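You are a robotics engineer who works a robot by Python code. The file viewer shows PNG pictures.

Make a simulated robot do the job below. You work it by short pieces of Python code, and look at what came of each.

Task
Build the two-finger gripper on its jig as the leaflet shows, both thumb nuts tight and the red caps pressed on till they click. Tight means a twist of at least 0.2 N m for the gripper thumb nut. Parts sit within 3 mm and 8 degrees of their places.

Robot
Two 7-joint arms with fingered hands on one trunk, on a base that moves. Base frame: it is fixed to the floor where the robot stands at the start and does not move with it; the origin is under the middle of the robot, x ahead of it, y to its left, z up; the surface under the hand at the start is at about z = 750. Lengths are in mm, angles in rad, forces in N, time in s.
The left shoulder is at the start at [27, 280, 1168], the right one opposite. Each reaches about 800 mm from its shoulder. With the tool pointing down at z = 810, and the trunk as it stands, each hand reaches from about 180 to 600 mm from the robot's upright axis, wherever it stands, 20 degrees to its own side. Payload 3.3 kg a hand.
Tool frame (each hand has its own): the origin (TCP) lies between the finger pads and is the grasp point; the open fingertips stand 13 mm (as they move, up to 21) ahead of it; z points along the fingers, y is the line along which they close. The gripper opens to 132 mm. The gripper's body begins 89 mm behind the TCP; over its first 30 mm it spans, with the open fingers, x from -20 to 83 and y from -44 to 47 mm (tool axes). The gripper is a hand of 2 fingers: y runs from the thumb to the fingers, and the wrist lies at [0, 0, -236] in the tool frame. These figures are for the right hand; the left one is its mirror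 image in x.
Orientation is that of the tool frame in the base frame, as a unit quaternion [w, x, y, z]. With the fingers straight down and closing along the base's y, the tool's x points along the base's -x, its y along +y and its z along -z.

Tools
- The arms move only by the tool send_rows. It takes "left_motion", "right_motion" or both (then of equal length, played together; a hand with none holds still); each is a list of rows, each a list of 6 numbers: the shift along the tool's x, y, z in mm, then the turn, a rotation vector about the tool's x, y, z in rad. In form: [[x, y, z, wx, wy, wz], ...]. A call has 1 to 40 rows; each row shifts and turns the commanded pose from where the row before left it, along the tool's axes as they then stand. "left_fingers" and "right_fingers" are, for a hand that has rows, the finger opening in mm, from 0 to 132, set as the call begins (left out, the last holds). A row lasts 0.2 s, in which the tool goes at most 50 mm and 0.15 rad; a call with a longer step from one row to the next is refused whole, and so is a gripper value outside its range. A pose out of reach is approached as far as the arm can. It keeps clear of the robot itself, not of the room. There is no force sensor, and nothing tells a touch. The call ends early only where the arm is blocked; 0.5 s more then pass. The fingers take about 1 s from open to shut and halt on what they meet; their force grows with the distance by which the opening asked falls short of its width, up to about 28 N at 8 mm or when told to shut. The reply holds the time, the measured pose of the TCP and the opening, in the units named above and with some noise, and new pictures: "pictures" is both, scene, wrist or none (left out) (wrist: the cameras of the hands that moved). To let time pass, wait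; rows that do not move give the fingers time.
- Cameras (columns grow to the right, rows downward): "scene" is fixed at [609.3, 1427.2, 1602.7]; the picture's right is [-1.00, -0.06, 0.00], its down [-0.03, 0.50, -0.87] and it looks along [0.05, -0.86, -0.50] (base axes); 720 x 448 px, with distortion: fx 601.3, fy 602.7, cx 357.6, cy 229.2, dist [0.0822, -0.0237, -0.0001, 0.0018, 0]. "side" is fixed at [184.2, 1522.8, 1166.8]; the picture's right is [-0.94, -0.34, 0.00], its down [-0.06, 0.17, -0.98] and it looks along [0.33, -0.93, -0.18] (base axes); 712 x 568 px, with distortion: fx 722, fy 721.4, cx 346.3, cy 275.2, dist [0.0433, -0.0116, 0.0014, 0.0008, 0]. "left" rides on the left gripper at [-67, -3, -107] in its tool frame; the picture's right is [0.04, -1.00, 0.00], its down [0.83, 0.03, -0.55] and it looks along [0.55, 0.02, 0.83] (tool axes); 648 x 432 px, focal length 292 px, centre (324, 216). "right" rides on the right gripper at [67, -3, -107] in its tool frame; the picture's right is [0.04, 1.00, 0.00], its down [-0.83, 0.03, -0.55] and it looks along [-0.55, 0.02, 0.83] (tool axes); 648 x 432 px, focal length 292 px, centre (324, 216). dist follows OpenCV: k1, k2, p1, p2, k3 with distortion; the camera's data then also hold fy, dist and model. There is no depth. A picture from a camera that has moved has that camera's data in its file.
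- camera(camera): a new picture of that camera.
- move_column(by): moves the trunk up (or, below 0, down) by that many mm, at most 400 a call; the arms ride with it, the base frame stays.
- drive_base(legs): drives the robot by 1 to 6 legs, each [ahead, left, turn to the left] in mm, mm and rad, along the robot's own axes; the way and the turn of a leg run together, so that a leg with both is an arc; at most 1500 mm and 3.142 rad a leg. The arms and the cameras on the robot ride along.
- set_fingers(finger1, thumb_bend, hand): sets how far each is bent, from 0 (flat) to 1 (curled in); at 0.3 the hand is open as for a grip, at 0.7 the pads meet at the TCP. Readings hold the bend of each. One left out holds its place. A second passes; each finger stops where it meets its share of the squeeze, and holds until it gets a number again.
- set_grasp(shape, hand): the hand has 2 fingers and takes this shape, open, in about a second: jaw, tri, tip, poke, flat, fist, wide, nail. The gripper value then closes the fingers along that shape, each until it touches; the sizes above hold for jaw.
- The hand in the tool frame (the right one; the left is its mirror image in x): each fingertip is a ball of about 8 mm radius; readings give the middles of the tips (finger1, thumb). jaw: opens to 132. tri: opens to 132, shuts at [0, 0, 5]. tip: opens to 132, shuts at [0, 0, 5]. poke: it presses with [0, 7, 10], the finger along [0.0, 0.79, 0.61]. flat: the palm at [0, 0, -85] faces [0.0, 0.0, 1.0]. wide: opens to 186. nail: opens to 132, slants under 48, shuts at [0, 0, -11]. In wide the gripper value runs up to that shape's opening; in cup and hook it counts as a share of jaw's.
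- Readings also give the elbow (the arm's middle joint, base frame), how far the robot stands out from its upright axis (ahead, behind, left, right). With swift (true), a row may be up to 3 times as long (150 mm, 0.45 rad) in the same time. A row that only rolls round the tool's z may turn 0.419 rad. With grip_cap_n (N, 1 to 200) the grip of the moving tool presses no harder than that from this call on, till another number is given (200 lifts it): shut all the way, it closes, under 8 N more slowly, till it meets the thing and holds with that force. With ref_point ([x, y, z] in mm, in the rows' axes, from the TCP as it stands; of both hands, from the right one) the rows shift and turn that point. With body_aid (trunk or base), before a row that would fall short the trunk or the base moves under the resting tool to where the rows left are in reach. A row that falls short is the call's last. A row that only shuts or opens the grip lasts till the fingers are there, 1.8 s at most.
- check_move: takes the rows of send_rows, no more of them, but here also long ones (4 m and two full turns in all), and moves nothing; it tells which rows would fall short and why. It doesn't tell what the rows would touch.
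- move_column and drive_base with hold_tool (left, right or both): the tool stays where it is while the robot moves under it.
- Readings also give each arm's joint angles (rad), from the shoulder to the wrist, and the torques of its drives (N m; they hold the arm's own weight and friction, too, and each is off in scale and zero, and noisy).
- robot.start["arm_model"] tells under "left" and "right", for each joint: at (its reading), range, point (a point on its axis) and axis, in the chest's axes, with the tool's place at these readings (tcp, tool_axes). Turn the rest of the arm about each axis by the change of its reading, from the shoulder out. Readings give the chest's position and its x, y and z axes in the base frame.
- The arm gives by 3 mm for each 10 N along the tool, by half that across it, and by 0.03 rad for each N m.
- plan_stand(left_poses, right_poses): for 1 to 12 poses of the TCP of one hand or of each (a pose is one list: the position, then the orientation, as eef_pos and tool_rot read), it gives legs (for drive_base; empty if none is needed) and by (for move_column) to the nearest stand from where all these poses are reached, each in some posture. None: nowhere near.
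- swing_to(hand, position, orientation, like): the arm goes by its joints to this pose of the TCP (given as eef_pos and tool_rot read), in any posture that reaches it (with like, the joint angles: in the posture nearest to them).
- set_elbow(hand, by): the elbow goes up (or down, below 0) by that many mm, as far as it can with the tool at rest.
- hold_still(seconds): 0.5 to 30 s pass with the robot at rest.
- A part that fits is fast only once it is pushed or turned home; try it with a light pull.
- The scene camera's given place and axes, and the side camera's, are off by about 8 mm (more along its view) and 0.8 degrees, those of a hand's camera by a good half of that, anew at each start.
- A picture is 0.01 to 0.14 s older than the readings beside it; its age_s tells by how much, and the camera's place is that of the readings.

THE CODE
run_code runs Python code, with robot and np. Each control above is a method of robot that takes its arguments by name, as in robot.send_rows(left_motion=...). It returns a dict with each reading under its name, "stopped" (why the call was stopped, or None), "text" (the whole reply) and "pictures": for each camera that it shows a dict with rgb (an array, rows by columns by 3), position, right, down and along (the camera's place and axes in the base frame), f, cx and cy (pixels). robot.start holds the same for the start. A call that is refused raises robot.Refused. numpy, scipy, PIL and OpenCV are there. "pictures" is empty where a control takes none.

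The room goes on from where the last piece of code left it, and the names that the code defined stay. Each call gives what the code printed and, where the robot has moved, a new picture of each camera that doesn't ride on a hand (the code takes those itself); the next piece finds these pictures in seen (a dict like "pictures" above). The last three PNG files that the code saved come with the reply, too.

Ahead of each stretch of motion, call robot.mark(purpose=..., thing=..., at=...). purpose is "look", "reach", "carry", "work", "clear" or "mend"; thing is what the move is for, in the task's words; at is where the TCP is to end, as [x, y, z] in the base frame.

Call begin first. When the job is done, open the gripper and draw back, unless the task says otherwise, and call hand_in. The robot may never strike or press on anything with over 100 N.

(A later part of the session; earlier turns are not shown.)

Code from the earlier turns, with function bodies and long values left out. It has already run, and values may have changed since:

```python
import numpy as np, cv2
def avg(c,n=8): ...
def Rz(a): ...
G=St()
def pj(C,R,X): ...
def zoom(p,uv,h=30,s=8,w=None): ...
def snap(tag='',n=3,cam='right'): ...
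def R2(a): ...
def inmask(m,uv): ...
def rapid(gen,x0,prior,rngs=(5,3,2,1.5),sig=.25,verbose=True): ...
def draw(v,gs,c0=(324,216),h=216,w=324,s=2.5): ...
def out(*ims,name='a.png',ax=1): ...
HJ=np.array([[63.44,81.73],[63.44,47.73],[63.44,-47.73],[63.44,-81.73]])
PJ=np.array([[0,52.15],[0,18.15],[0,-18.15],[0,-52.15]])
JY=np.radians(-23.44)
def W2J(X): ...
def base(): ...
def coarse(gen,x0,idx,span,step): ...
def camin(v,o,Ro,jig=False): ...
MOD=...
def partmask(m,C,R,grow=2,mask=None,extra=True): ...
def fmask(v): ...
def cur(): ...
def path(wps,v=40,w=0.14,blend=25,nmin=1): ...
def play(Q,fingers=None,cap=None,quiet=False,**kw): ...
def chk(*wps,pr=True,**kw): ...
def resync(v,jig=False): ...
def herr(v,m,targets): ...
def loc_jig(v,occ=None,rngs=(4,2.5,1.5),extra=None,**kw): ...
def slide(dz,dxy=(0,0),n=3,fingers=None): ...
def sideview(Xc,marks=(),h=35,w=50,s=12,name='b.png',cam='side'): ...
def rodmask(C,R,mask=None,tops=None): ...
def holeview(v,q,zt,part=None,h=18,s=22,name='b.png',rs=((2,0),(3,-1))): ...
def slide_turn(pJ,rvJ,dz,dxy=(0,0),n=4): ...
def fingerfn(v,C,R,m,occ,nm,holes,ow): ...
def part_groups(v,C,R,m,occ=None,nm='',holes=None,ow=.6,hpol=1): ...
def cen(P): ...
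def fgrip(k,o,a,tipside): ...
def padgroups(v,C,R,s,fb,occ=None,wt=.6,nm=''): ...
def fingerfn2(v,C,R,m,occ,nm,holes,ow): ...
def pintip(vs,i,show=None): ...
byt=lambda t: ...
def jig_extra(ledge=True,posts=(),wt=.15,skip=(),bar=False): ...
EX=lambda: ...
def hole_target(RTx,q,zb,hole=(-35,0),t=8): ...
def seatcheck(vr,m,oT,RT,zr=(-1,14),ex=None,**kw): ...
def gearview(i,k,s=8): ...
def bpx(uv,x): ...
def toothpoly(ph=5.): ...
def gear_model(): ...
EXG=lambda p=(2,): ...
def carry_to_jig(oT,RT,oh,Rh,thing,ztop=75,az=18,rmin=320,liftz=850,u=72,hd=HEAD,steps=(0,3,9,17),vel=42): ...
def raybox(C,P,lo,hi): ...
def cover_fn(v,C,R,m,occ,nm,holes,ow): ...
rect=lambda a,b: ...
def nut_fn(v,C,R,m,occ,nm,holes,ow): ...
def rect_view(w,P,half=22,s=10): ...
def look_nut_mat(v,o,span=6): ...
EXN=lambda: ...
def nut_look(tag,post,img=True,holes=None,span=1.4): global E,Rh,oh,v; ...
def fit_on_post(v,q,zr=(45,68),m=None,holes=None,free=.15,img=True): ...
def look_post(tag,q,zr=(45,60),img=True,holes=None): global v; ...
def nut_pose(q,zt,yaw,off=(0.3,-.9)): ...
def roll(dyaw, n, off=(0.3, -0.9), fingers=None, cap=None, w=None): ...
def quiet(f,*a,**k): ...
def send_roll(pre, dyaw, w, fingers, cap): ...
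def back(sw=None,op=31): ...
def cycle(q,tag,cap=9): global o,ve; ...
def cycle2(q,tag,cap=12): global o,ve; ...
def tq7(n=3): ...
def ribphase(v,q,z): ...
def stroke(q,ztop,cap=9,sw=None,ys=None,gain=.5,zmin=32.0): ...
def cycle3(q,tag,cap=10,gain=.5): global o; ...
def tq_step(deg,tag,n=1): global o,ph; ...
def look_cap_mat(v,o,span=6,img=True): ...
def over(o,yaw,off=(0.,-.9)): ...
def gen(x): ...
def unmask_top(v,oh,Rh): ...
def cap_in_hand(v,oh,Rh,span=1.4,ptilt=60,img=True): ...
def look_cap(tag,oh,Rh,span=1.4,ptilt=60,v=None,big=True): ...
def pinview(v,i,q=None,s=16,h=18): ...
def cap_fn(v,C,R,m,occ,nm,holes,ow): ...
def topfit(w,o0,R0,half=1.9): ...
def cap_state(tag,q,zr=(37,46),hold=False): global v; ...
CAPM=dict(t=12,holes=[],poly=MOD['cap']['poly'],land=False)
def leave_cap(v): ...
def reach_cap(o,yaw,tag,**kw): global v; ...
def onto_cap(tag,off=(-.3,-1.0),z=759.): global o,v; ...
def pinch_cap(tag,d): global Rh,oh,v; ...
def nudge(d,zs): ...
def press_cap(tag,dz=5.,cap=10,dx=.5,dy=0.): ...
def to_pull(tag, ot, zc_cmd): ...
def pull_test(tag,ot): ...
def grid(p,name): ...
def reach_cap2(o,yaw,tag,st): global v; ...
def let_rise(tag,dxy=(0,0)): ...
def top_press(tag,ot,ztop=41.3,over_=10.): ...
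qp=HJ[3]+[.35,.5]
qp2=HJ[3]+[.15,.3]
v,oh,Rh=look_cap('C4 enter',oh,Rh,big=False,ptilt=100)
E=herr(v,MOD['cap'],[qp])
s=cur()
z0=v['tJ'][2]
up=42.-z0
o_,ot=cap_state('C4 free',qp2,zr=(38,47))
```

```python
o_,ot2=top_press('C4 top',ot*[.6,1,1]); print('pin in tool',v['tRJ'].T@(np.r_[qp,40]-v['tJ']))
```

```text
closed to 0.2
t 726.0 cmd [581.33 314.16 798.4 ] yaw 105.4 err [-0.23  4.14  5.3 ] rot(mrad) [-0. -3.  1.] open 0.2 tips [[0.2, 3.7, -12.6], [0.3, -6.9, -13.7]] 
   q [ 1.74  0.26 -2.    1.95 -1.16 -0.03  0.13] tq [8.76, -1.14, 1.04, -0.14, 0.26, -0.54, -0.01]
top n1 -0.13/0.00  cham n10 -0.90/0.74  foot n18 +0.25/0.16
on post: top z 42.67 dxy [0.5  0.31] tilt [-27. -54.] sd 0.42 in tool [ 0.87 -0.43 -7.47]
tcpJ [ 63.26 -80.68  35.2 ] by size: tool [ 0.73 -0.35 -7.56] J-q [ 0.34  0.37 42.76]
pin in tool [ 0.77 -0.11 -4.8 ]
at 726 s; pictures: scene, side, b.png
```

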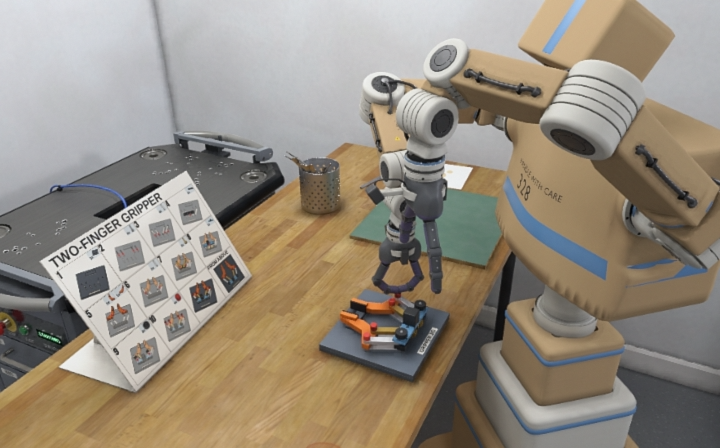

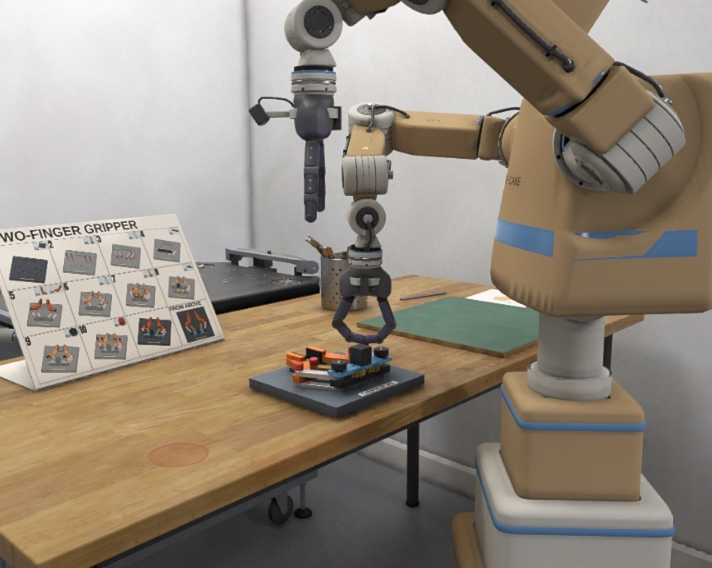

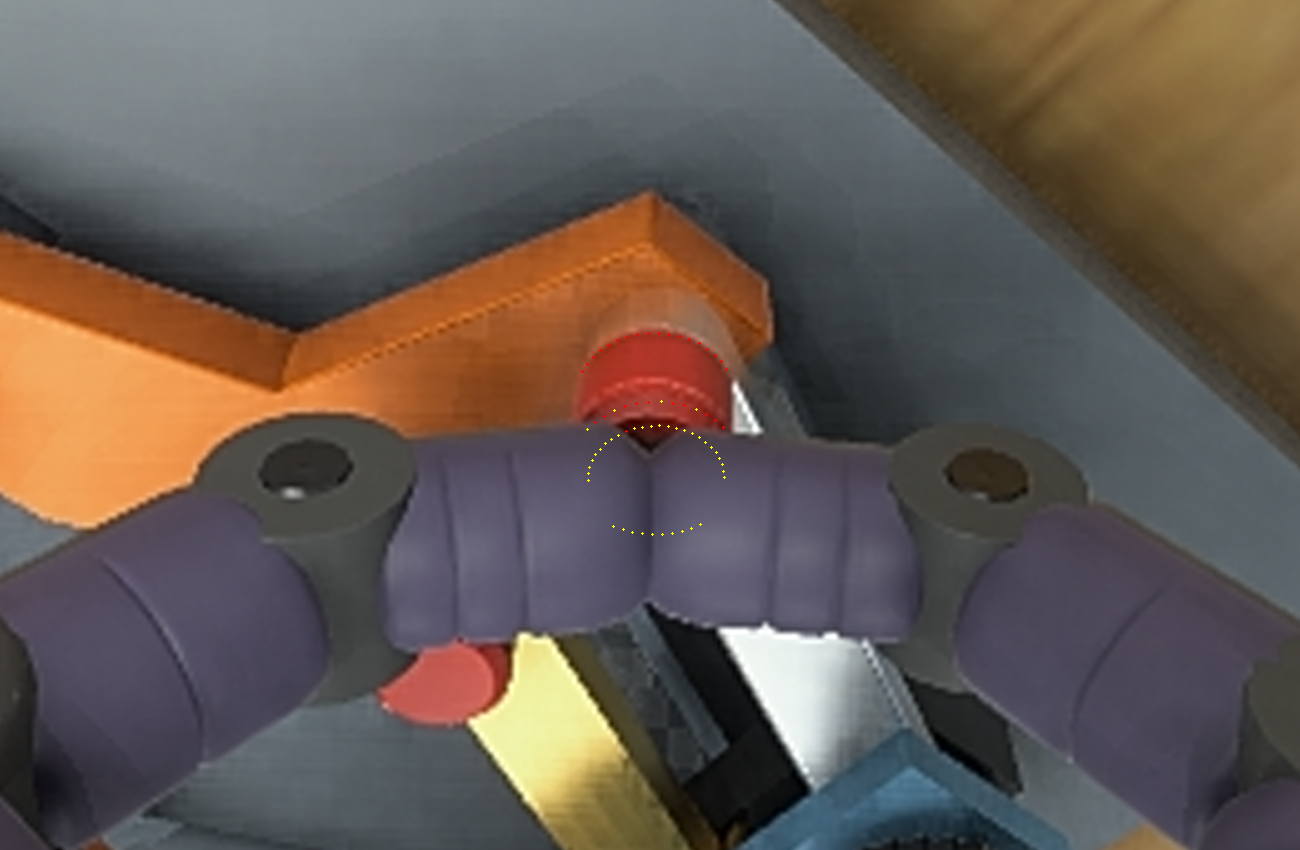

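```python
o_,ot=to_pull('C4 beside',np.array([.1,-.8,0]),cur()[2]-770); v4b=v
fit_on_post(v,HJ[2]+[.2,.15],(38,43),m=MOD['cap'],free=.25,img=False)
```

```text
t 728.5 cmd [581.15 314.22 795.3 ] yaw 105.4 err [ 1.45  1.38 -0.2 ] rot(mrad) [-1.  2. -0.] open 20.7 tips [[0.0, 19.3, -11.2], [0.4, -18.6, -11.3]] 
   q [ 1.71  0.26 -2.01  1.94 -1.15 -0.05  0.12] tq [16.63, -1.15, 4.37, 1.07, 0.05, -0.17, 0.02]
top n23 +0.05/0.12  cham n14 -0.00/0.07  far n10 -0.32/0.21  foot n18 -0.11/0.11
on post: top z 40.47 dxy [0.21 0.31] tilt [-1.  8.] sd 0.31 in tool [  0.47  -0.94 -15.24]
tcpJ [ 62.84 -81.32  25.23] by size: tool [  0.55  -0.94 -15.34] J-q [ 0.25  0.25 40.57]
top n26 -0.03/0.06  cham n14 +0.08/0.07  far n10 -0.06/0.13
on post: top z 40.83 dxy [0.12 0.19] tilt [1. 9.] sd 0.24 in tool [-25.81 -22.07 -15.57]
at 729 s; pictures: scene, side, b.png
```

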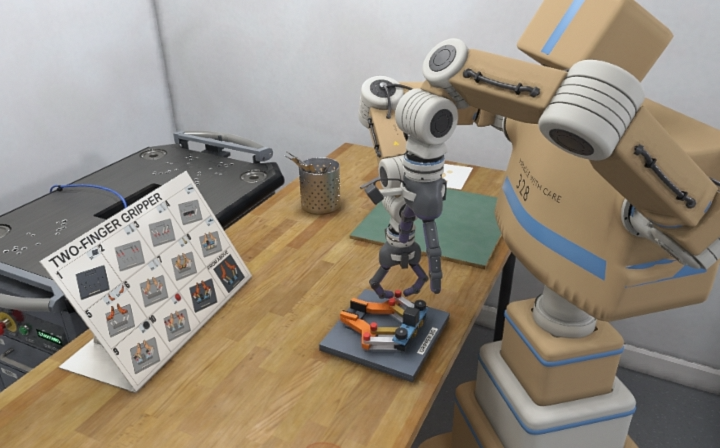

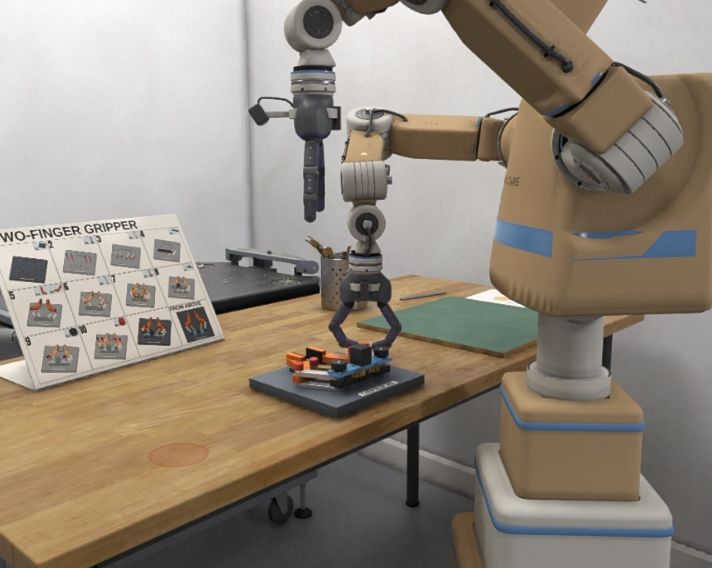

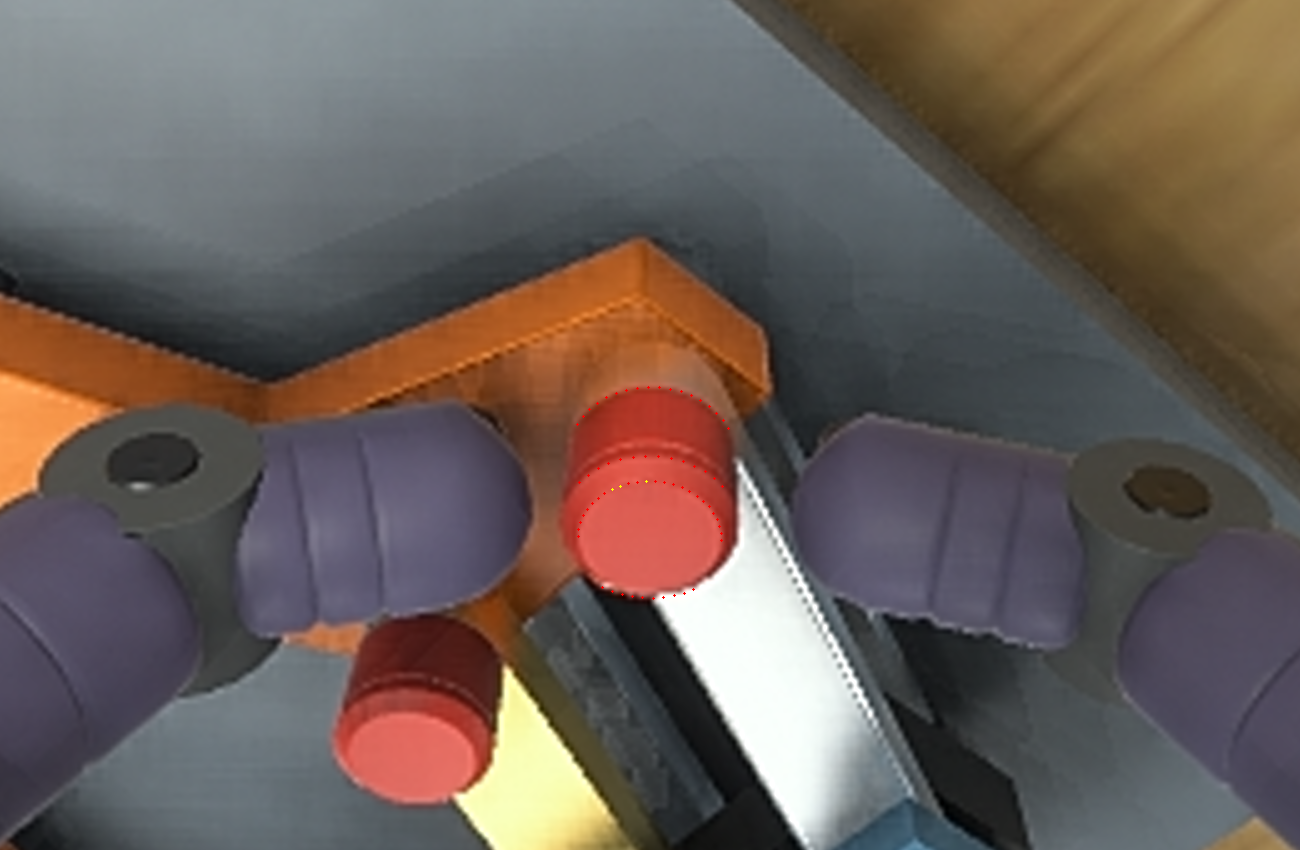

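```python
o_,ot=pull_test('C4 pull',ot)
```

```text
t 729.9 cmd [580.98 314.69 795.23] yaw 105.4 err [ 0.12  1.71 -0.63] rot(mrad) [ 0.  0. -1.] open 12.6 tips [[-0.2, 14.4, -11.3], [0.3, -14.9, -10.6]] 
   q [ 1.71  0.26 -2.01  1.94 -1.15 -0.06  0.12] tq [17.1, -1.28, 4.44, 0.89, 0.05, -0.1, 0.02]
t 730.8 cmd [580.98 314.69 799.23] yaw 105.4 err [ 1.42 -0.29 -1.13] rot(mrad) [ 1. -2. -1.] open 11.4 tips [[0.1, 13.2, -10.6], [0.3, -14.9, -10.6]] 
   q [ 1.72  0.26 -2.    1.95 -1.16 -0.05  0.13] tq [17.68, -0.51, 4.48, 0.86, -0.1, -0.02, 0.08]
top n24 +0.06/0.20  cham n10 -0.13/0.08  far n10 -0.45/0.17  foot n18 -0.11/0.11
on post: top z 40.60 dxy [0.15 0.32] tilt [ 3. 10.] sd 0.32 in tool [ -0.54  -0.79 -11.86]
tcpJ [ 63.54 -82.    28.73] by size: tool [ -0.5   -0.78 -11.91] J-q [ 0.17  0.28 40.65]
at 731 s; pictures: scene, side, b.png
```

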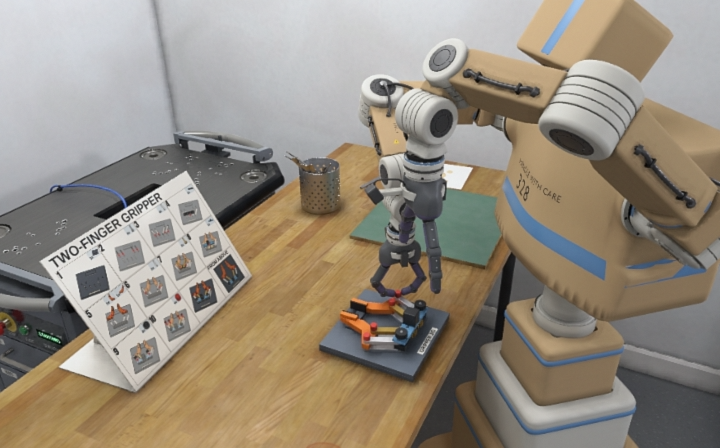

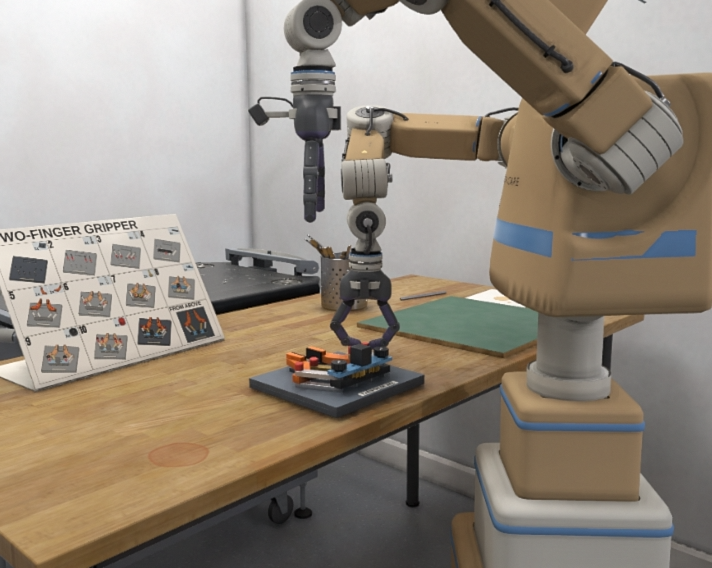

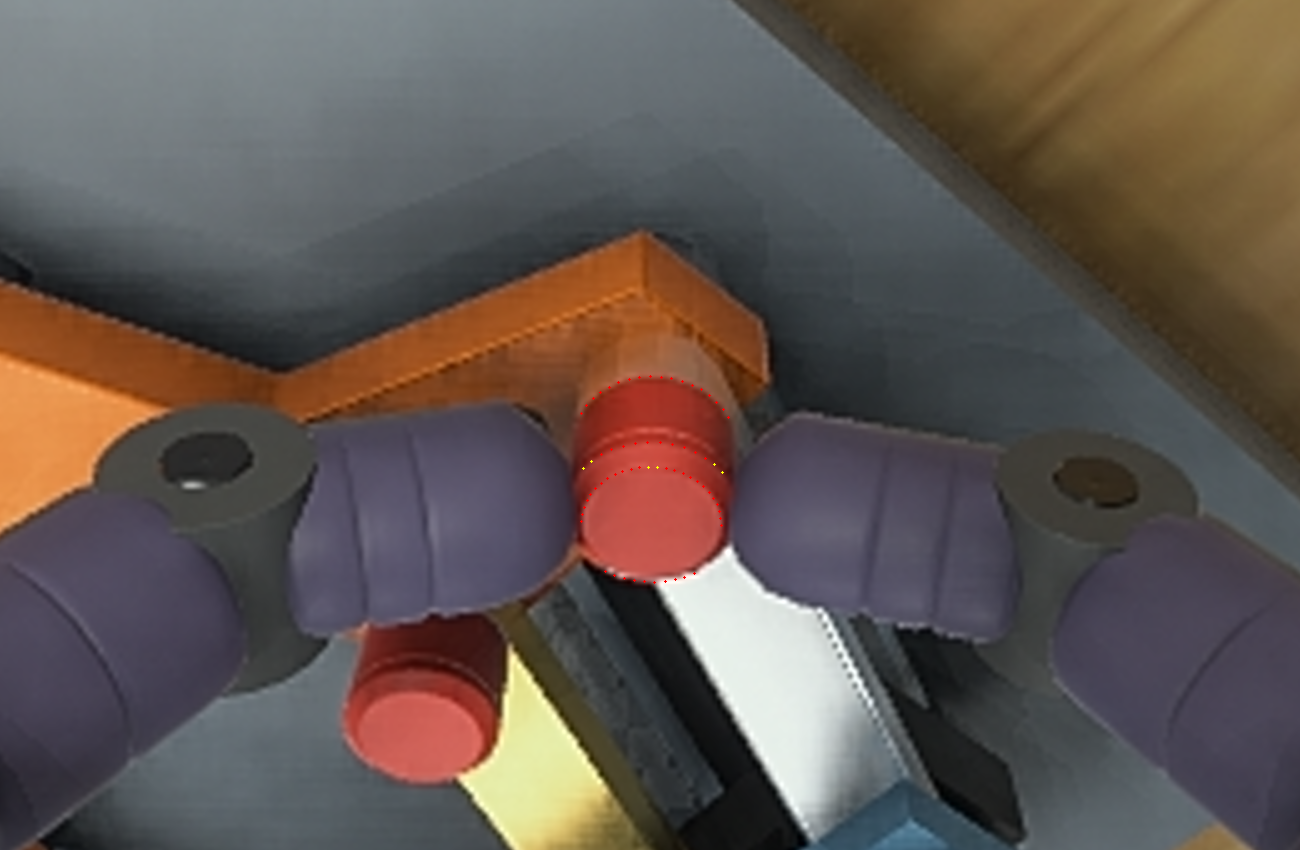

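```python
leave_cap(v)
o_,ot=cap_state('C4 released',qp2); v4r=v
G.placed.append((CAPM,np.r_[HJ[3],40.],np.eye(3)))
QS=[HJ[0]+[-.15,.2],HJ[1]+[.15,0],HJ[2]+[.2,.15],HJ[3]+[.15,.3]]
def capz(w,i,zr=(38,43)):
    q=QS[i]; m=MOD['cap']
    def gen(x): return part_groups(w,*camin(w,np.r_[q+x[1:3],x[0]],np.eye(3),jig=True),m)
    x0=np.array([40.5,0,0]); x1=coarse(gen,x0,(0,),(2.,),(.4,))
    x,sd,gs=rapid(gen,x1,lambda x:np.r_[(x[0]-x1[0])/5,x[1:3]/.25],(2.,1.3),verbose=False)
    return x,sd,sum(g['ok'].sum() for g in gs)
for w in G.views:
    if w['tag'][:2] in('C2','C3','C4') and 'CJ' in w:
        L=[]
        for i in range(4):
            if i>int(w['tag'][1])-1: continue
            if i==int(w['tag'][1])-1 and not any(k in w['tag'] for k in('free','beside','released')): continue
            uv=pj(w['CJ'],w['RJ'],np.r_[QS[i],40.])
            if not(10<uv[0]<638 and 10<uv[1]<422) or inmask(fmask(w),uv[None])[0]: continue
            x,sd,n=capz(w,i); L.append('cap%d z %.2f (%.2f) d %s n%d'%(i+1,x[0],sd[0],x[1:].round(2),n))
        if L: print(w['tag'],' | '.join(L))
out(draw(v,[],s=2.5),name='a.png')
```

```text
t 732.7 cmd [581.38 314.18 814.73] yaw 105.4 err [ 0.72  1.22 -0.53] rot(mrad) [ 0. -1.  0.] open 23.5 tips [[-0.5, 21.2, -9.7], [-0.2, -21.8, -11.7]] 
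   q [ 1.76  0.27 -1.98  1.98 -1.18 -0.01  0.14] tq [17.12, -1.03, 4.34, 0.39, -0.07, 0.02, 0.01]
top n23 +0.13/0.40  cham n14 -0.11/0.08  far n10 -0.34/0.51  foot n18 -0.10/0.10
on post: top z 40.67 dxy [0.22 0.29] tilt [ 2. 12.] sd 0.39 in tool [-0.01 -0.67  4.65]
tcpJ [ 63.27 -81.59  45.32] by size: tool [-0.16 -0.65  4.88] J-q [ 0.11  0.39 40.44]
C2 low2 cap1 z 40.16 (0.28) d [ 0.15 -0.1 ] n18
C2 enter cap1 z 40.20 (0.24) d [ 0.18 -0.09] n45
C2 enter2 cap1 z 40.18 (0.24) d [ 0.18 -0.04] n43
C2 press cap1 z 40.26 (0.23) d [ 0.19 -0.14] n50
C2 press2 cap1 z 40.26 (0.23) d [ 0.15 -0.12] n48
C2 pull cap1 z 40.21 (0.24) d [ 0.18 -0.09] n44
C2 pull2 cap1 z 40.13 (0.25) d [ 0.17 -0.05] n35
C2 again cap1 z 40.20 (0.24) d [ 0.2  -0.09] n47
C2 free cap2 z 40.92 (0.36) d [ 0.2  -0.08] n58
C2 beside cap1 z 40.17 (0.23) d [ 0.22 -0.04] n53 | cap2 z 39.82 (0.30) d [ 0.08 -0.02] n52
C2 pull3 cap1 z 40.20 (0.25) d [ 0.22 -0.05] n45
C2 released cap1 z 40.02 (0.30) d [ 0.01 -0.03] n22 | cap2 z 39.85 (0.37) d [ 0.11 -0.03] n53
C3 free cap2 z 40.52 (0.18) d [-0.16  0.04] n58 | cap3 z 41.49 (0.35) d [-0.26  0.02] n58
C3 beside cap3 z 40.70 (0.30) d [-0.14  0.19] n60
C3 released cap2 z 40.50 (0.19) d [-0.19  0.04] n54 | cap3 z 40.81 (0.37) d [-0.07  0.15] n60
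C4 low cap3 z 40.87 (0.28) d [0.28 0.17] n19
C4 low2 cap3 z 40.90 (0.27) d [0.25 0.15] n20
C4 enter cap3 z 40.95 (0.24) d [0.22 0.19] n51
C4 free cap3 z 40.95 (0.29) d [0.19 0.14] n20 | cap4 z 41.34 (0.36) d [0.44 0.38] n60
C4 beside cap3 z 40.83 (0.24) d [0.14 0.18] n50 | cap4 z 40.48 (0.30) d [0.21 0.32] n64
C4 pull cap3 z 40.79 (0.24) d [0.1  0.16] n51
C4 released cap4 z 40.80 (0.38) d [0.19 0.27] n59
at 733 s; pictures: scene, side, b.png, a.png
```

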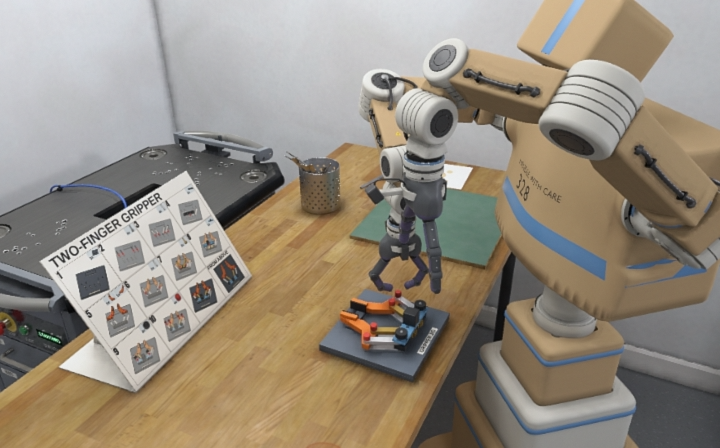

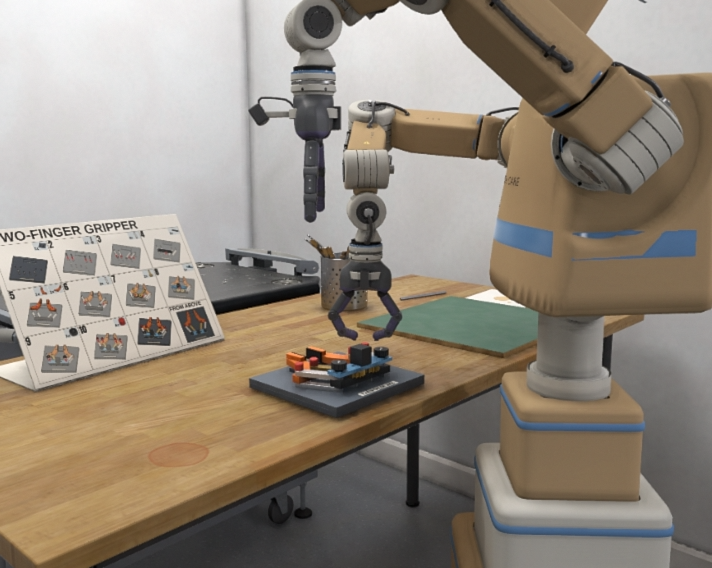

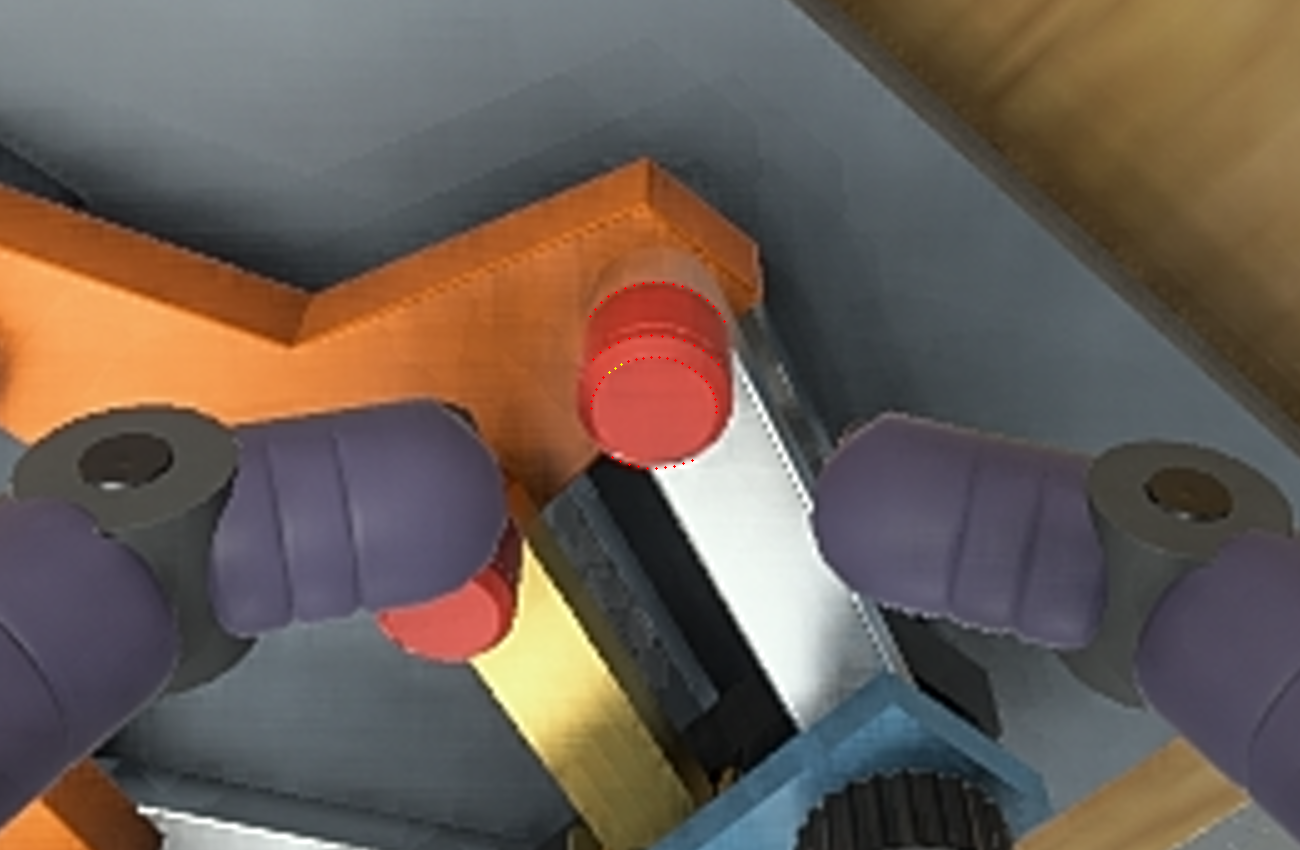

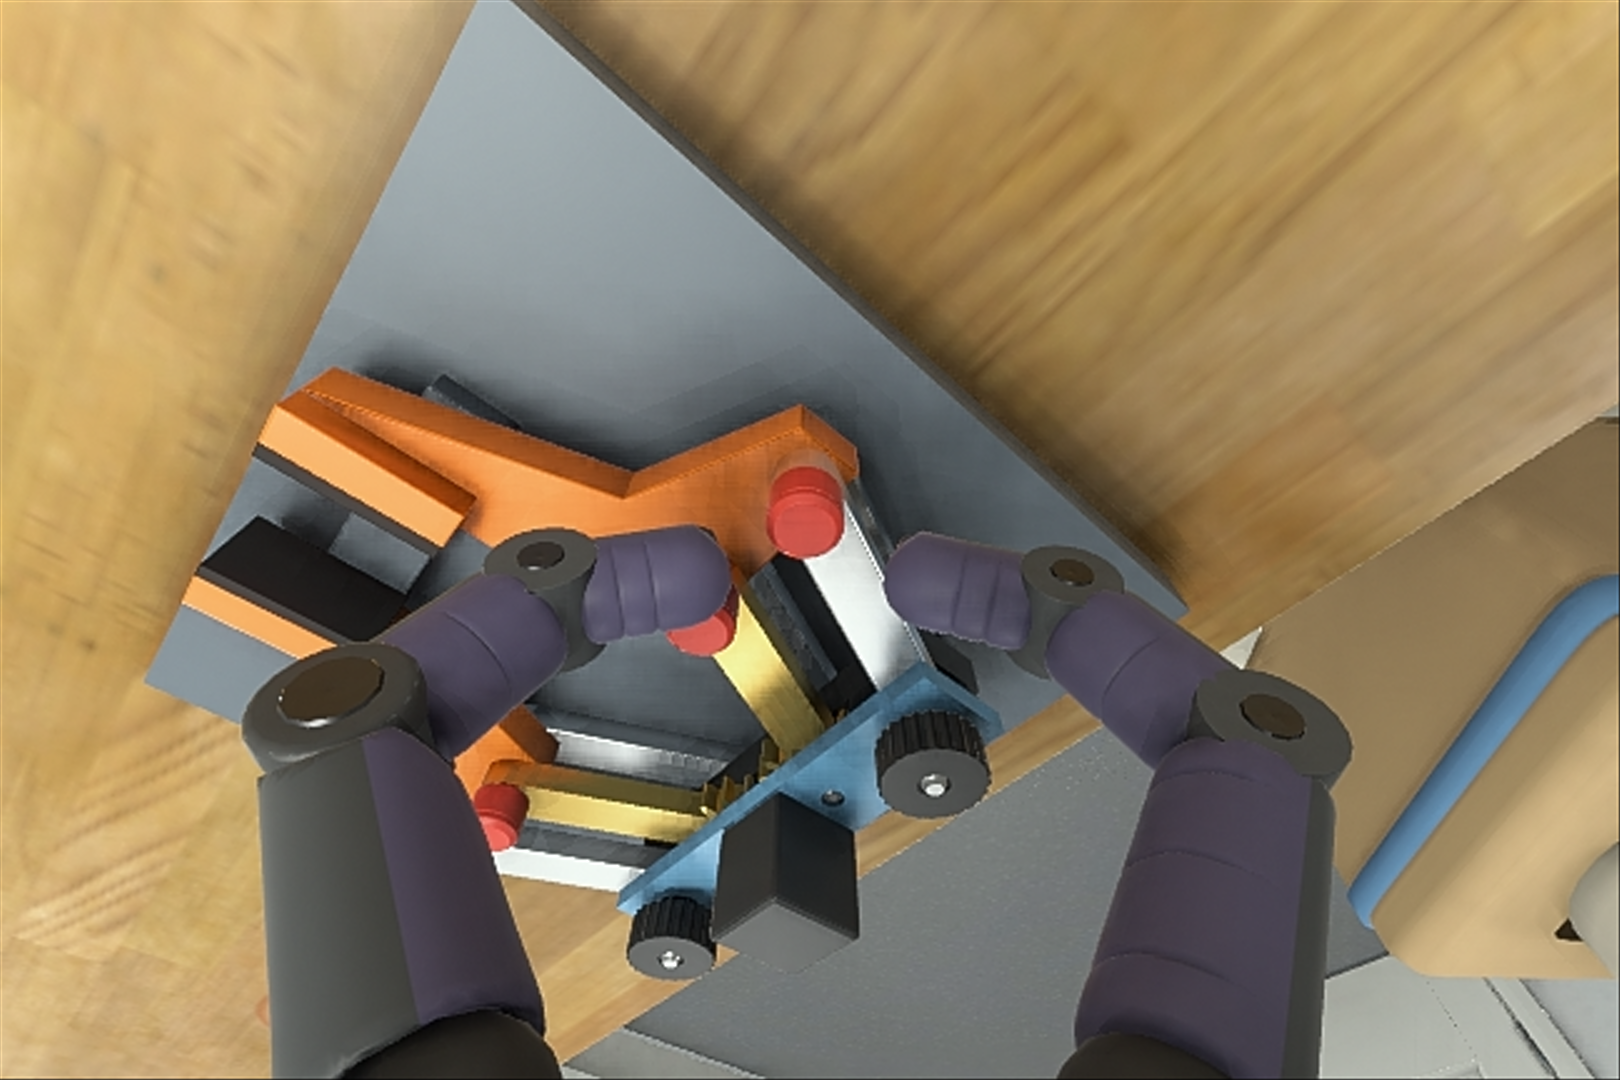

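```python
resync(v,True); s=cur()
tgt=np.r_[s[:2]+R2(base()[2])@[-5,-25],965,s[3],0,0]
ok=chk(s+[0,0,45,0,0,0],tgt,v=40)
if ok:
    robot.mark(purpose='clear',thing='gripper',at=tgt[:3].tolist())
    Q=path([s+[0,0,45,0,0,0],tgt],v=40); print(Q[:,2])
    k=int(np.argmax(Q[:,2]>s[2]+30))+1
    play(Q[:k],quiet=True); vm=snap('final mid')
    play(Q[k:],fingers=110,cap=27)
    vf=snap('final'); out(draw(vm,[],s=2.5),name='a.png'); out(draw(vf,[],s=2.5),name='b.png')
```

```text
6 every row is in reach
[829.84 858.84 894.44 929.72 953.24 965.  ]
t 734.8 cmd [584.05 289.32 965.  ] yaw 105.4 err [-0.15  1.88 -0.4 ] rot(mrad) [-4.  1.  1.] open 107.6 tips [[0.0, 62.6, 6.3], [0.1, -62.6, 5.2]] 
   q [ 2.21  0.4  -1.89  2.13 -1.22  0.44  0.18] tq [14.47, -1.31, 4.15, -2.17, -0.1, 0.06, -0.05]
at 735 s; pictures: scene, side, a.png, b.png
```

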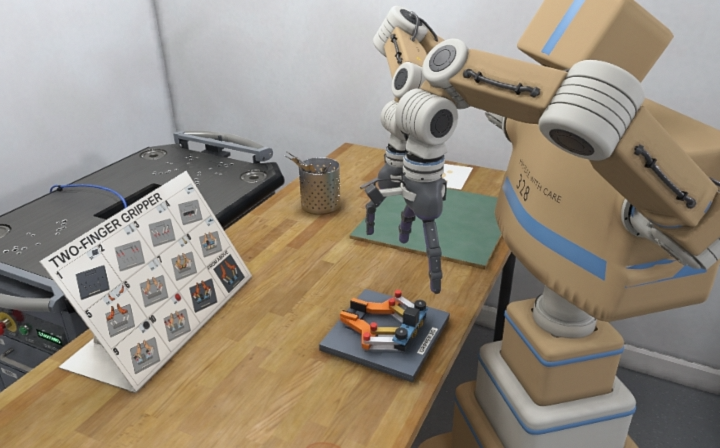

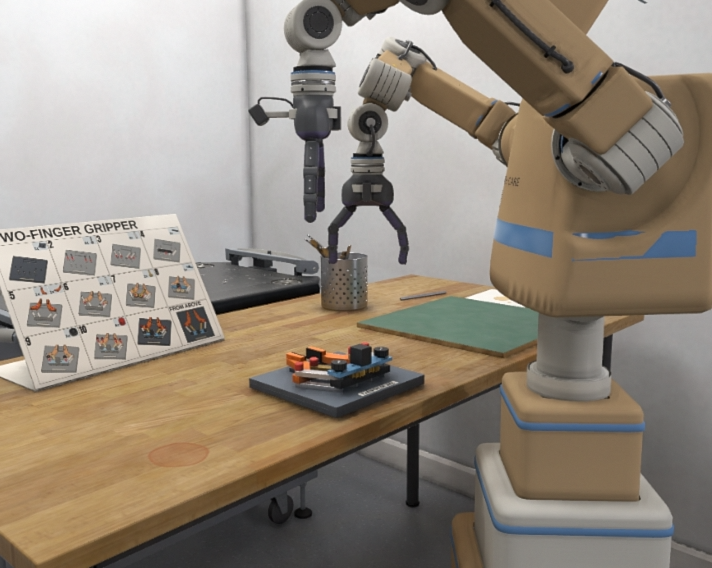

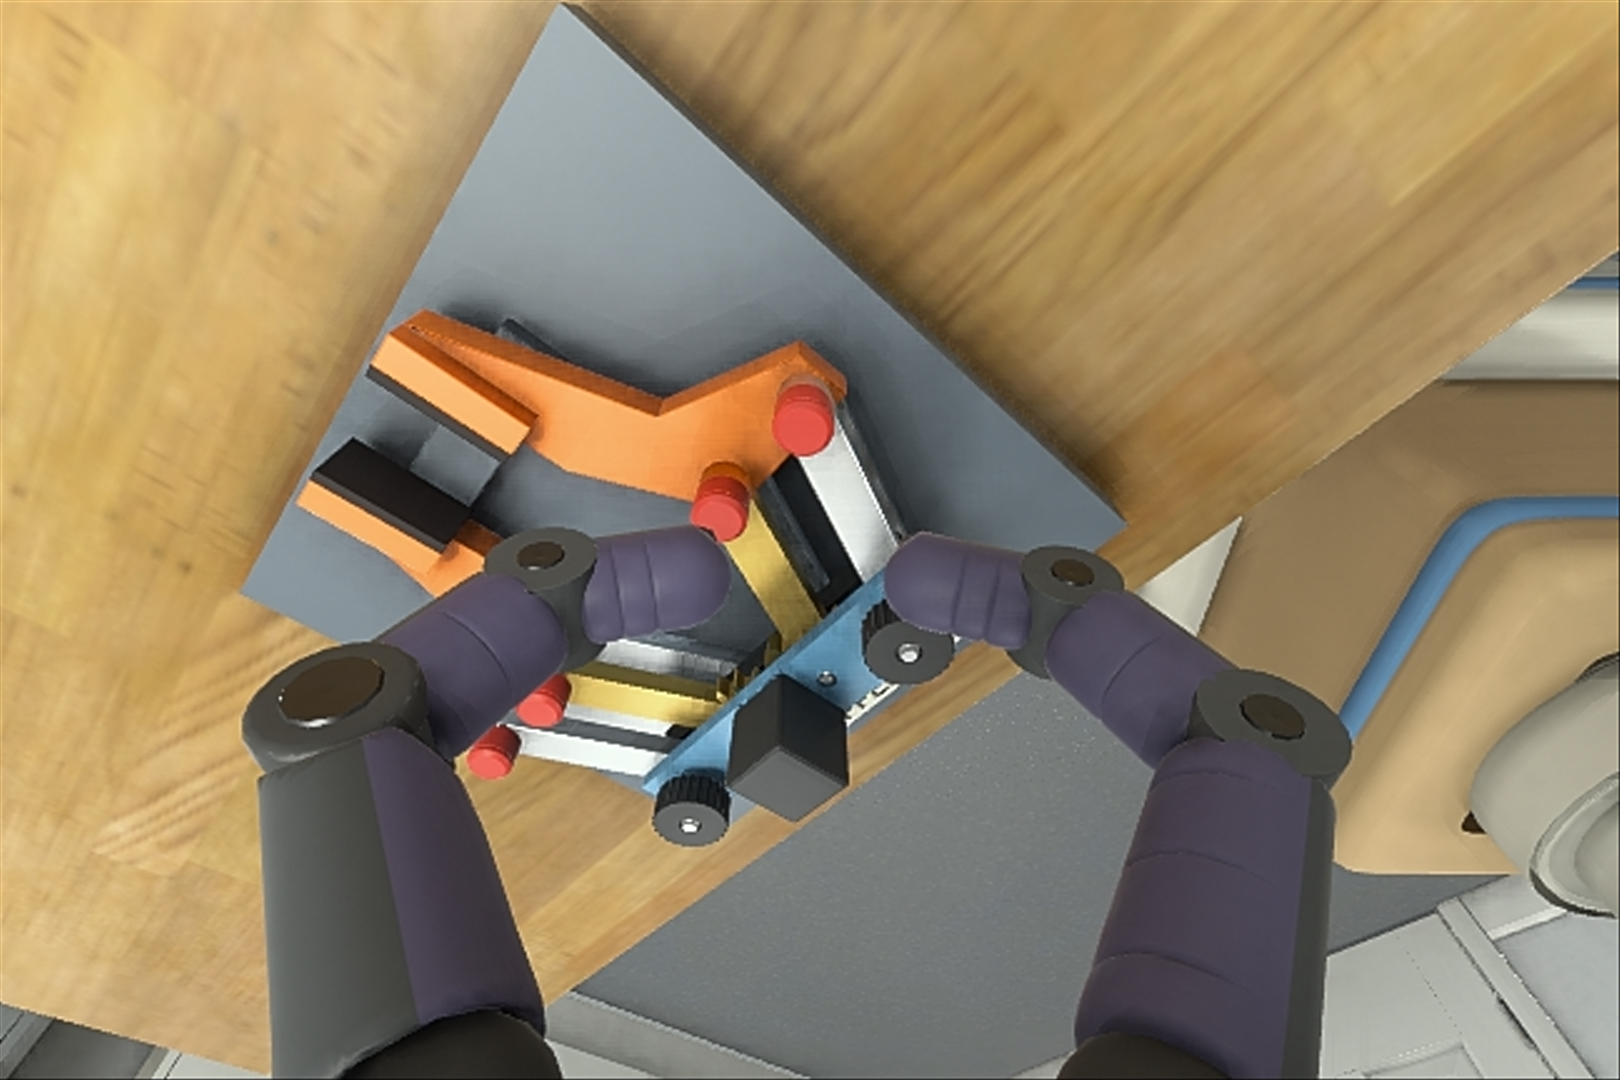

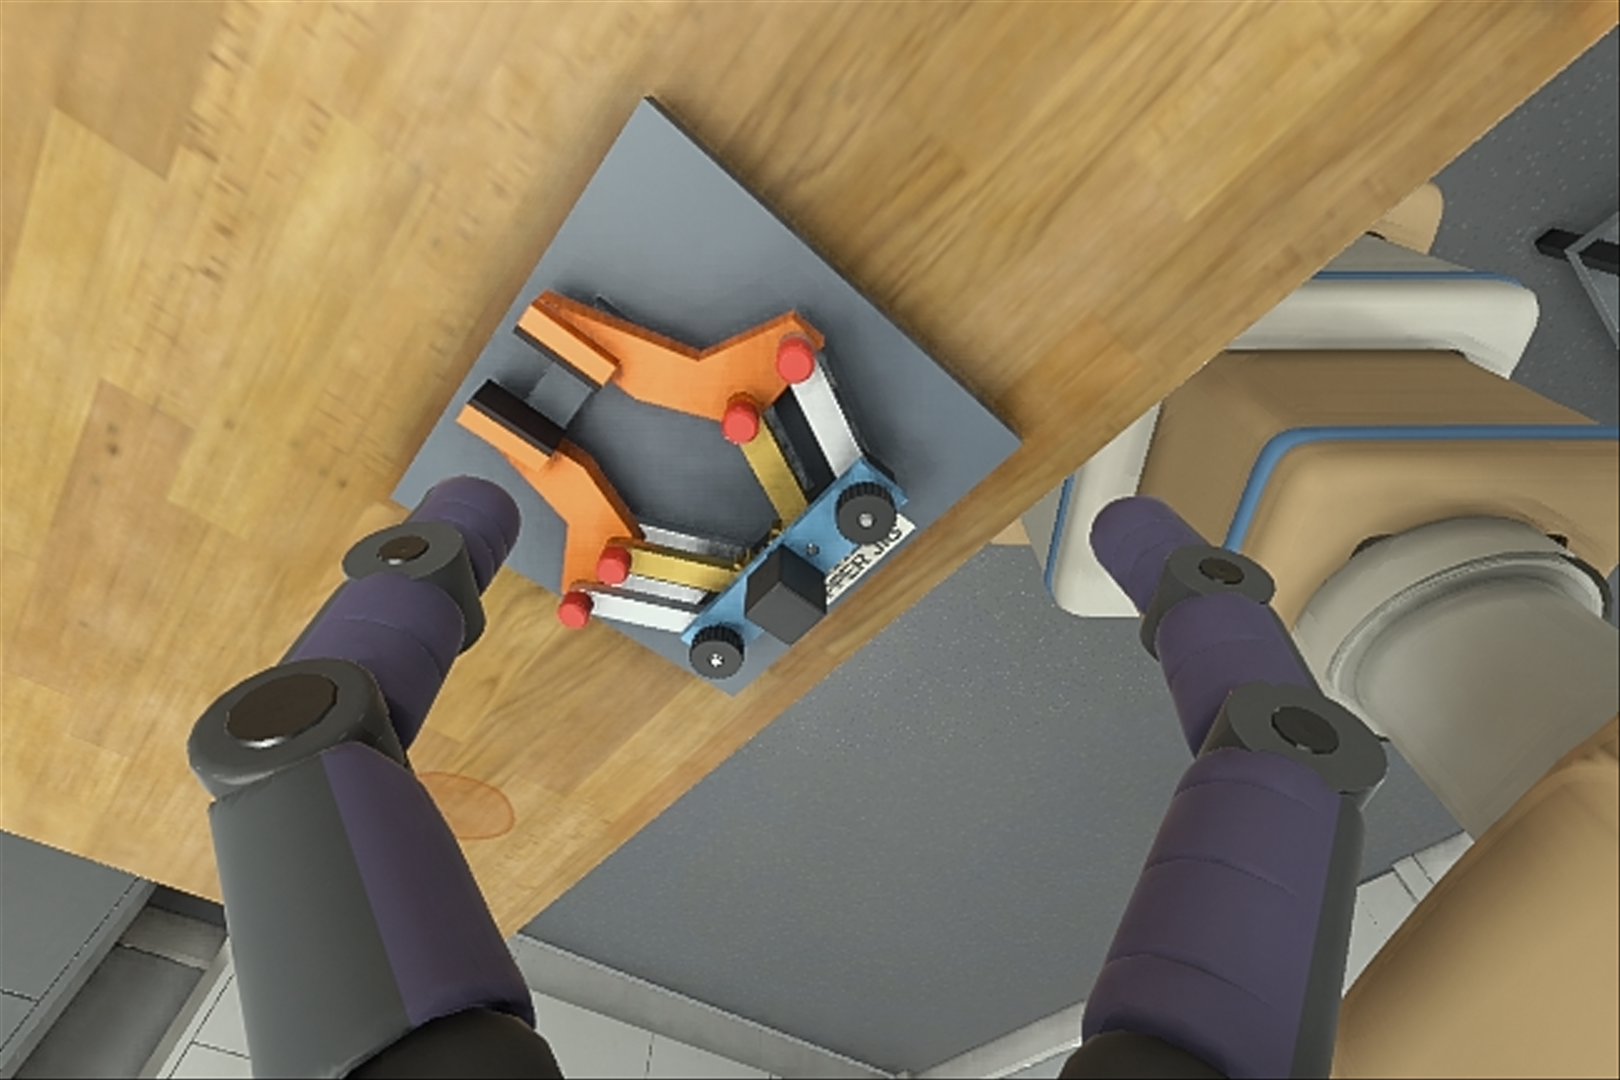

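```python
def locate(w):
    C0,R0=W2J(w['C']),Rz(JY).T@w['Rw']; mk=np.zeros((432,648),np.uint8); G.curv=w; G.heldmask=mk.copy()
    for mm,po,pR in G.placed: partmask(mm,pR.T@(C0-po),pR.T@R0,4,mk)
    G.curocc=mk; return loc_jig(w,occ=mk,extra=EXN())
for w in (vm,vf):
    gs=locate(w)
    for i in range(4):
        x,sd,n=capz(w,i); print(w['tag'],'cap',i+1,'z %.2f (%.2f)'%(x[0],sd[0]),x[1:].round(2),n)
    for j in (0,3): fit_on_post(w,PJ[j],(46,52),img=False)
out(draw(vf,gs,(280,190),110,130,5),name='a.png')
p0=robot.start['pictures']['scene']; p1=avg('scene',6); pd=avg('side',8)
out(cv2.resize(np.asarray(p0['rgb'],np.uint8)[130:400,30:560],None,fx=2,fy=2),cv2.resize(np.clip(p1['rgb'],0,255).astype(np.uint8)[130:400,30:560],None,fx=2,fy=2),name='b.png',ax=0)
pl=avg('left',6)
out(np.clip(zoom(pd,(150,325),42,9,80),0,255).astype(np.uint8),np.clip(zoom(pd,(338,372),42,9,80),0,255).astype(np.uint8),name='c.png',ax=0)
```

```text
e-x n7 +0.01/0.09  e+x n46 -0.04/0.09  e+y n11 +0.08/0.10  e-y n60 +0.06/0.05  ledge n6 +0.08/0.10  pl0 n8 +0.65/0.32  pl5 n30 +0.05/0.16  pl6 n85 +0.28/0.78  pl7 n25 -0.09/0.53  pl8 n24 +0.57/0.53  pl9 n24 +0.28/0.26  pl10 n33 -0.43/0.51  pl11 n27 +0.55/0.10
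jig fit d [-0.86 -2.19  0.23  1.28 -1.01 -0.85] sd [0.3  0.19 0.27 1.14 1.22 0.41] 
  tcpJ [ 63.19 -82.98  89.91] tool-cmd [-0.76  0.01  1.07] [-0.9 -0.6 -0.9]
final mid cap 1 z 40.15 (0.78) [0.24 0.06] 3
final mid cap 2 z 40.56 (0.26) [-0.1  -0.03] 16
final mid cap 3 z 36.93 (0.42) [0.1  0.04] 47
final mid cap 4 z 40.31 (0.54) [0.15 0.33] 64
hole n15 +0.68/0.49  near n30 +0.12/0.14  far n36 -0.11/0.22  foot n22 -0.06/0.25
on post: top z 49.09 dxy [0.04 0.03] tilt [-2. -8.] sd 0.13 in tool [-145.    -35.08   40.78]
hole n26 +0.40/0.56  near n12 +0.55/0.68  far n35 -0.37/0.30  foot n6 +0.13/0.14
on post: top z 49.71 dxy [0.03 0.04] tilt [-36. -27.] sd 0.17 in tool [-63.7   30.22  39.84]
e-x n45 -0.03/0.09  e+x n50 -0.05/0.08  e+y n18 +0.06/0.07  e-y n60 +0.06/0.05  lab n3 -0.04/0.03  ledge n6 -0.04/0.18  pl0 n11 +0.43/0.23  pl5 n75 +0.09/0.38  pl6 n81 +0.02/0.79  pl7 n27 +0.28/0.32  pl8 n25 +0.53/0.42  pl9 n35 -0.11/0.34  pl10 n33 -0.31/0.54  pl11 n29 +0.27/0.18
jig fit d [ 0.46 -1.23  0.85  1.61  0.1  -1.1 ] sd [0.58 0.32 0.33 1.09 1.69 0.5 ] 
  tcpJ [  76.12 -103.14  196.08] tool-cmd [0.46 0.46 1.08] [-2.   0.6  0.2]
final cap 1 z 41.00 (0.31) [0.06 0.09] 62
final cap 2 z 40.92 (0.37) [-0.05  0.06] 56
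final cap 3 z 40.28 (0.57) [0.23 0.18] 59
final cap 4 z 40.52 (0.73) [0.17 0.29] 63
hole n16 +1.02/0.30  near n30 +0.04/0.20  far n36 -0.09/0.13  foot n24 +0.01/0.17
on post: top z 49.59 dxy [0.03 0.02] tilt [ 2. -4.] sd 0.22 in tool [-168.95  -38.26  146.16]
hole n19 +0.81/0.19  near n29 +0.16/0.15  far n35 -0.18/0.33  foot n24 +0.17/0.15
on post: top z 50.12 dxy [ 0.   -0.03] tilt [3. 2.] sd 0.29 in tool [-87.68  27.19 145.84]
at 735 s; pictures: a.png, b.png, c.png
```

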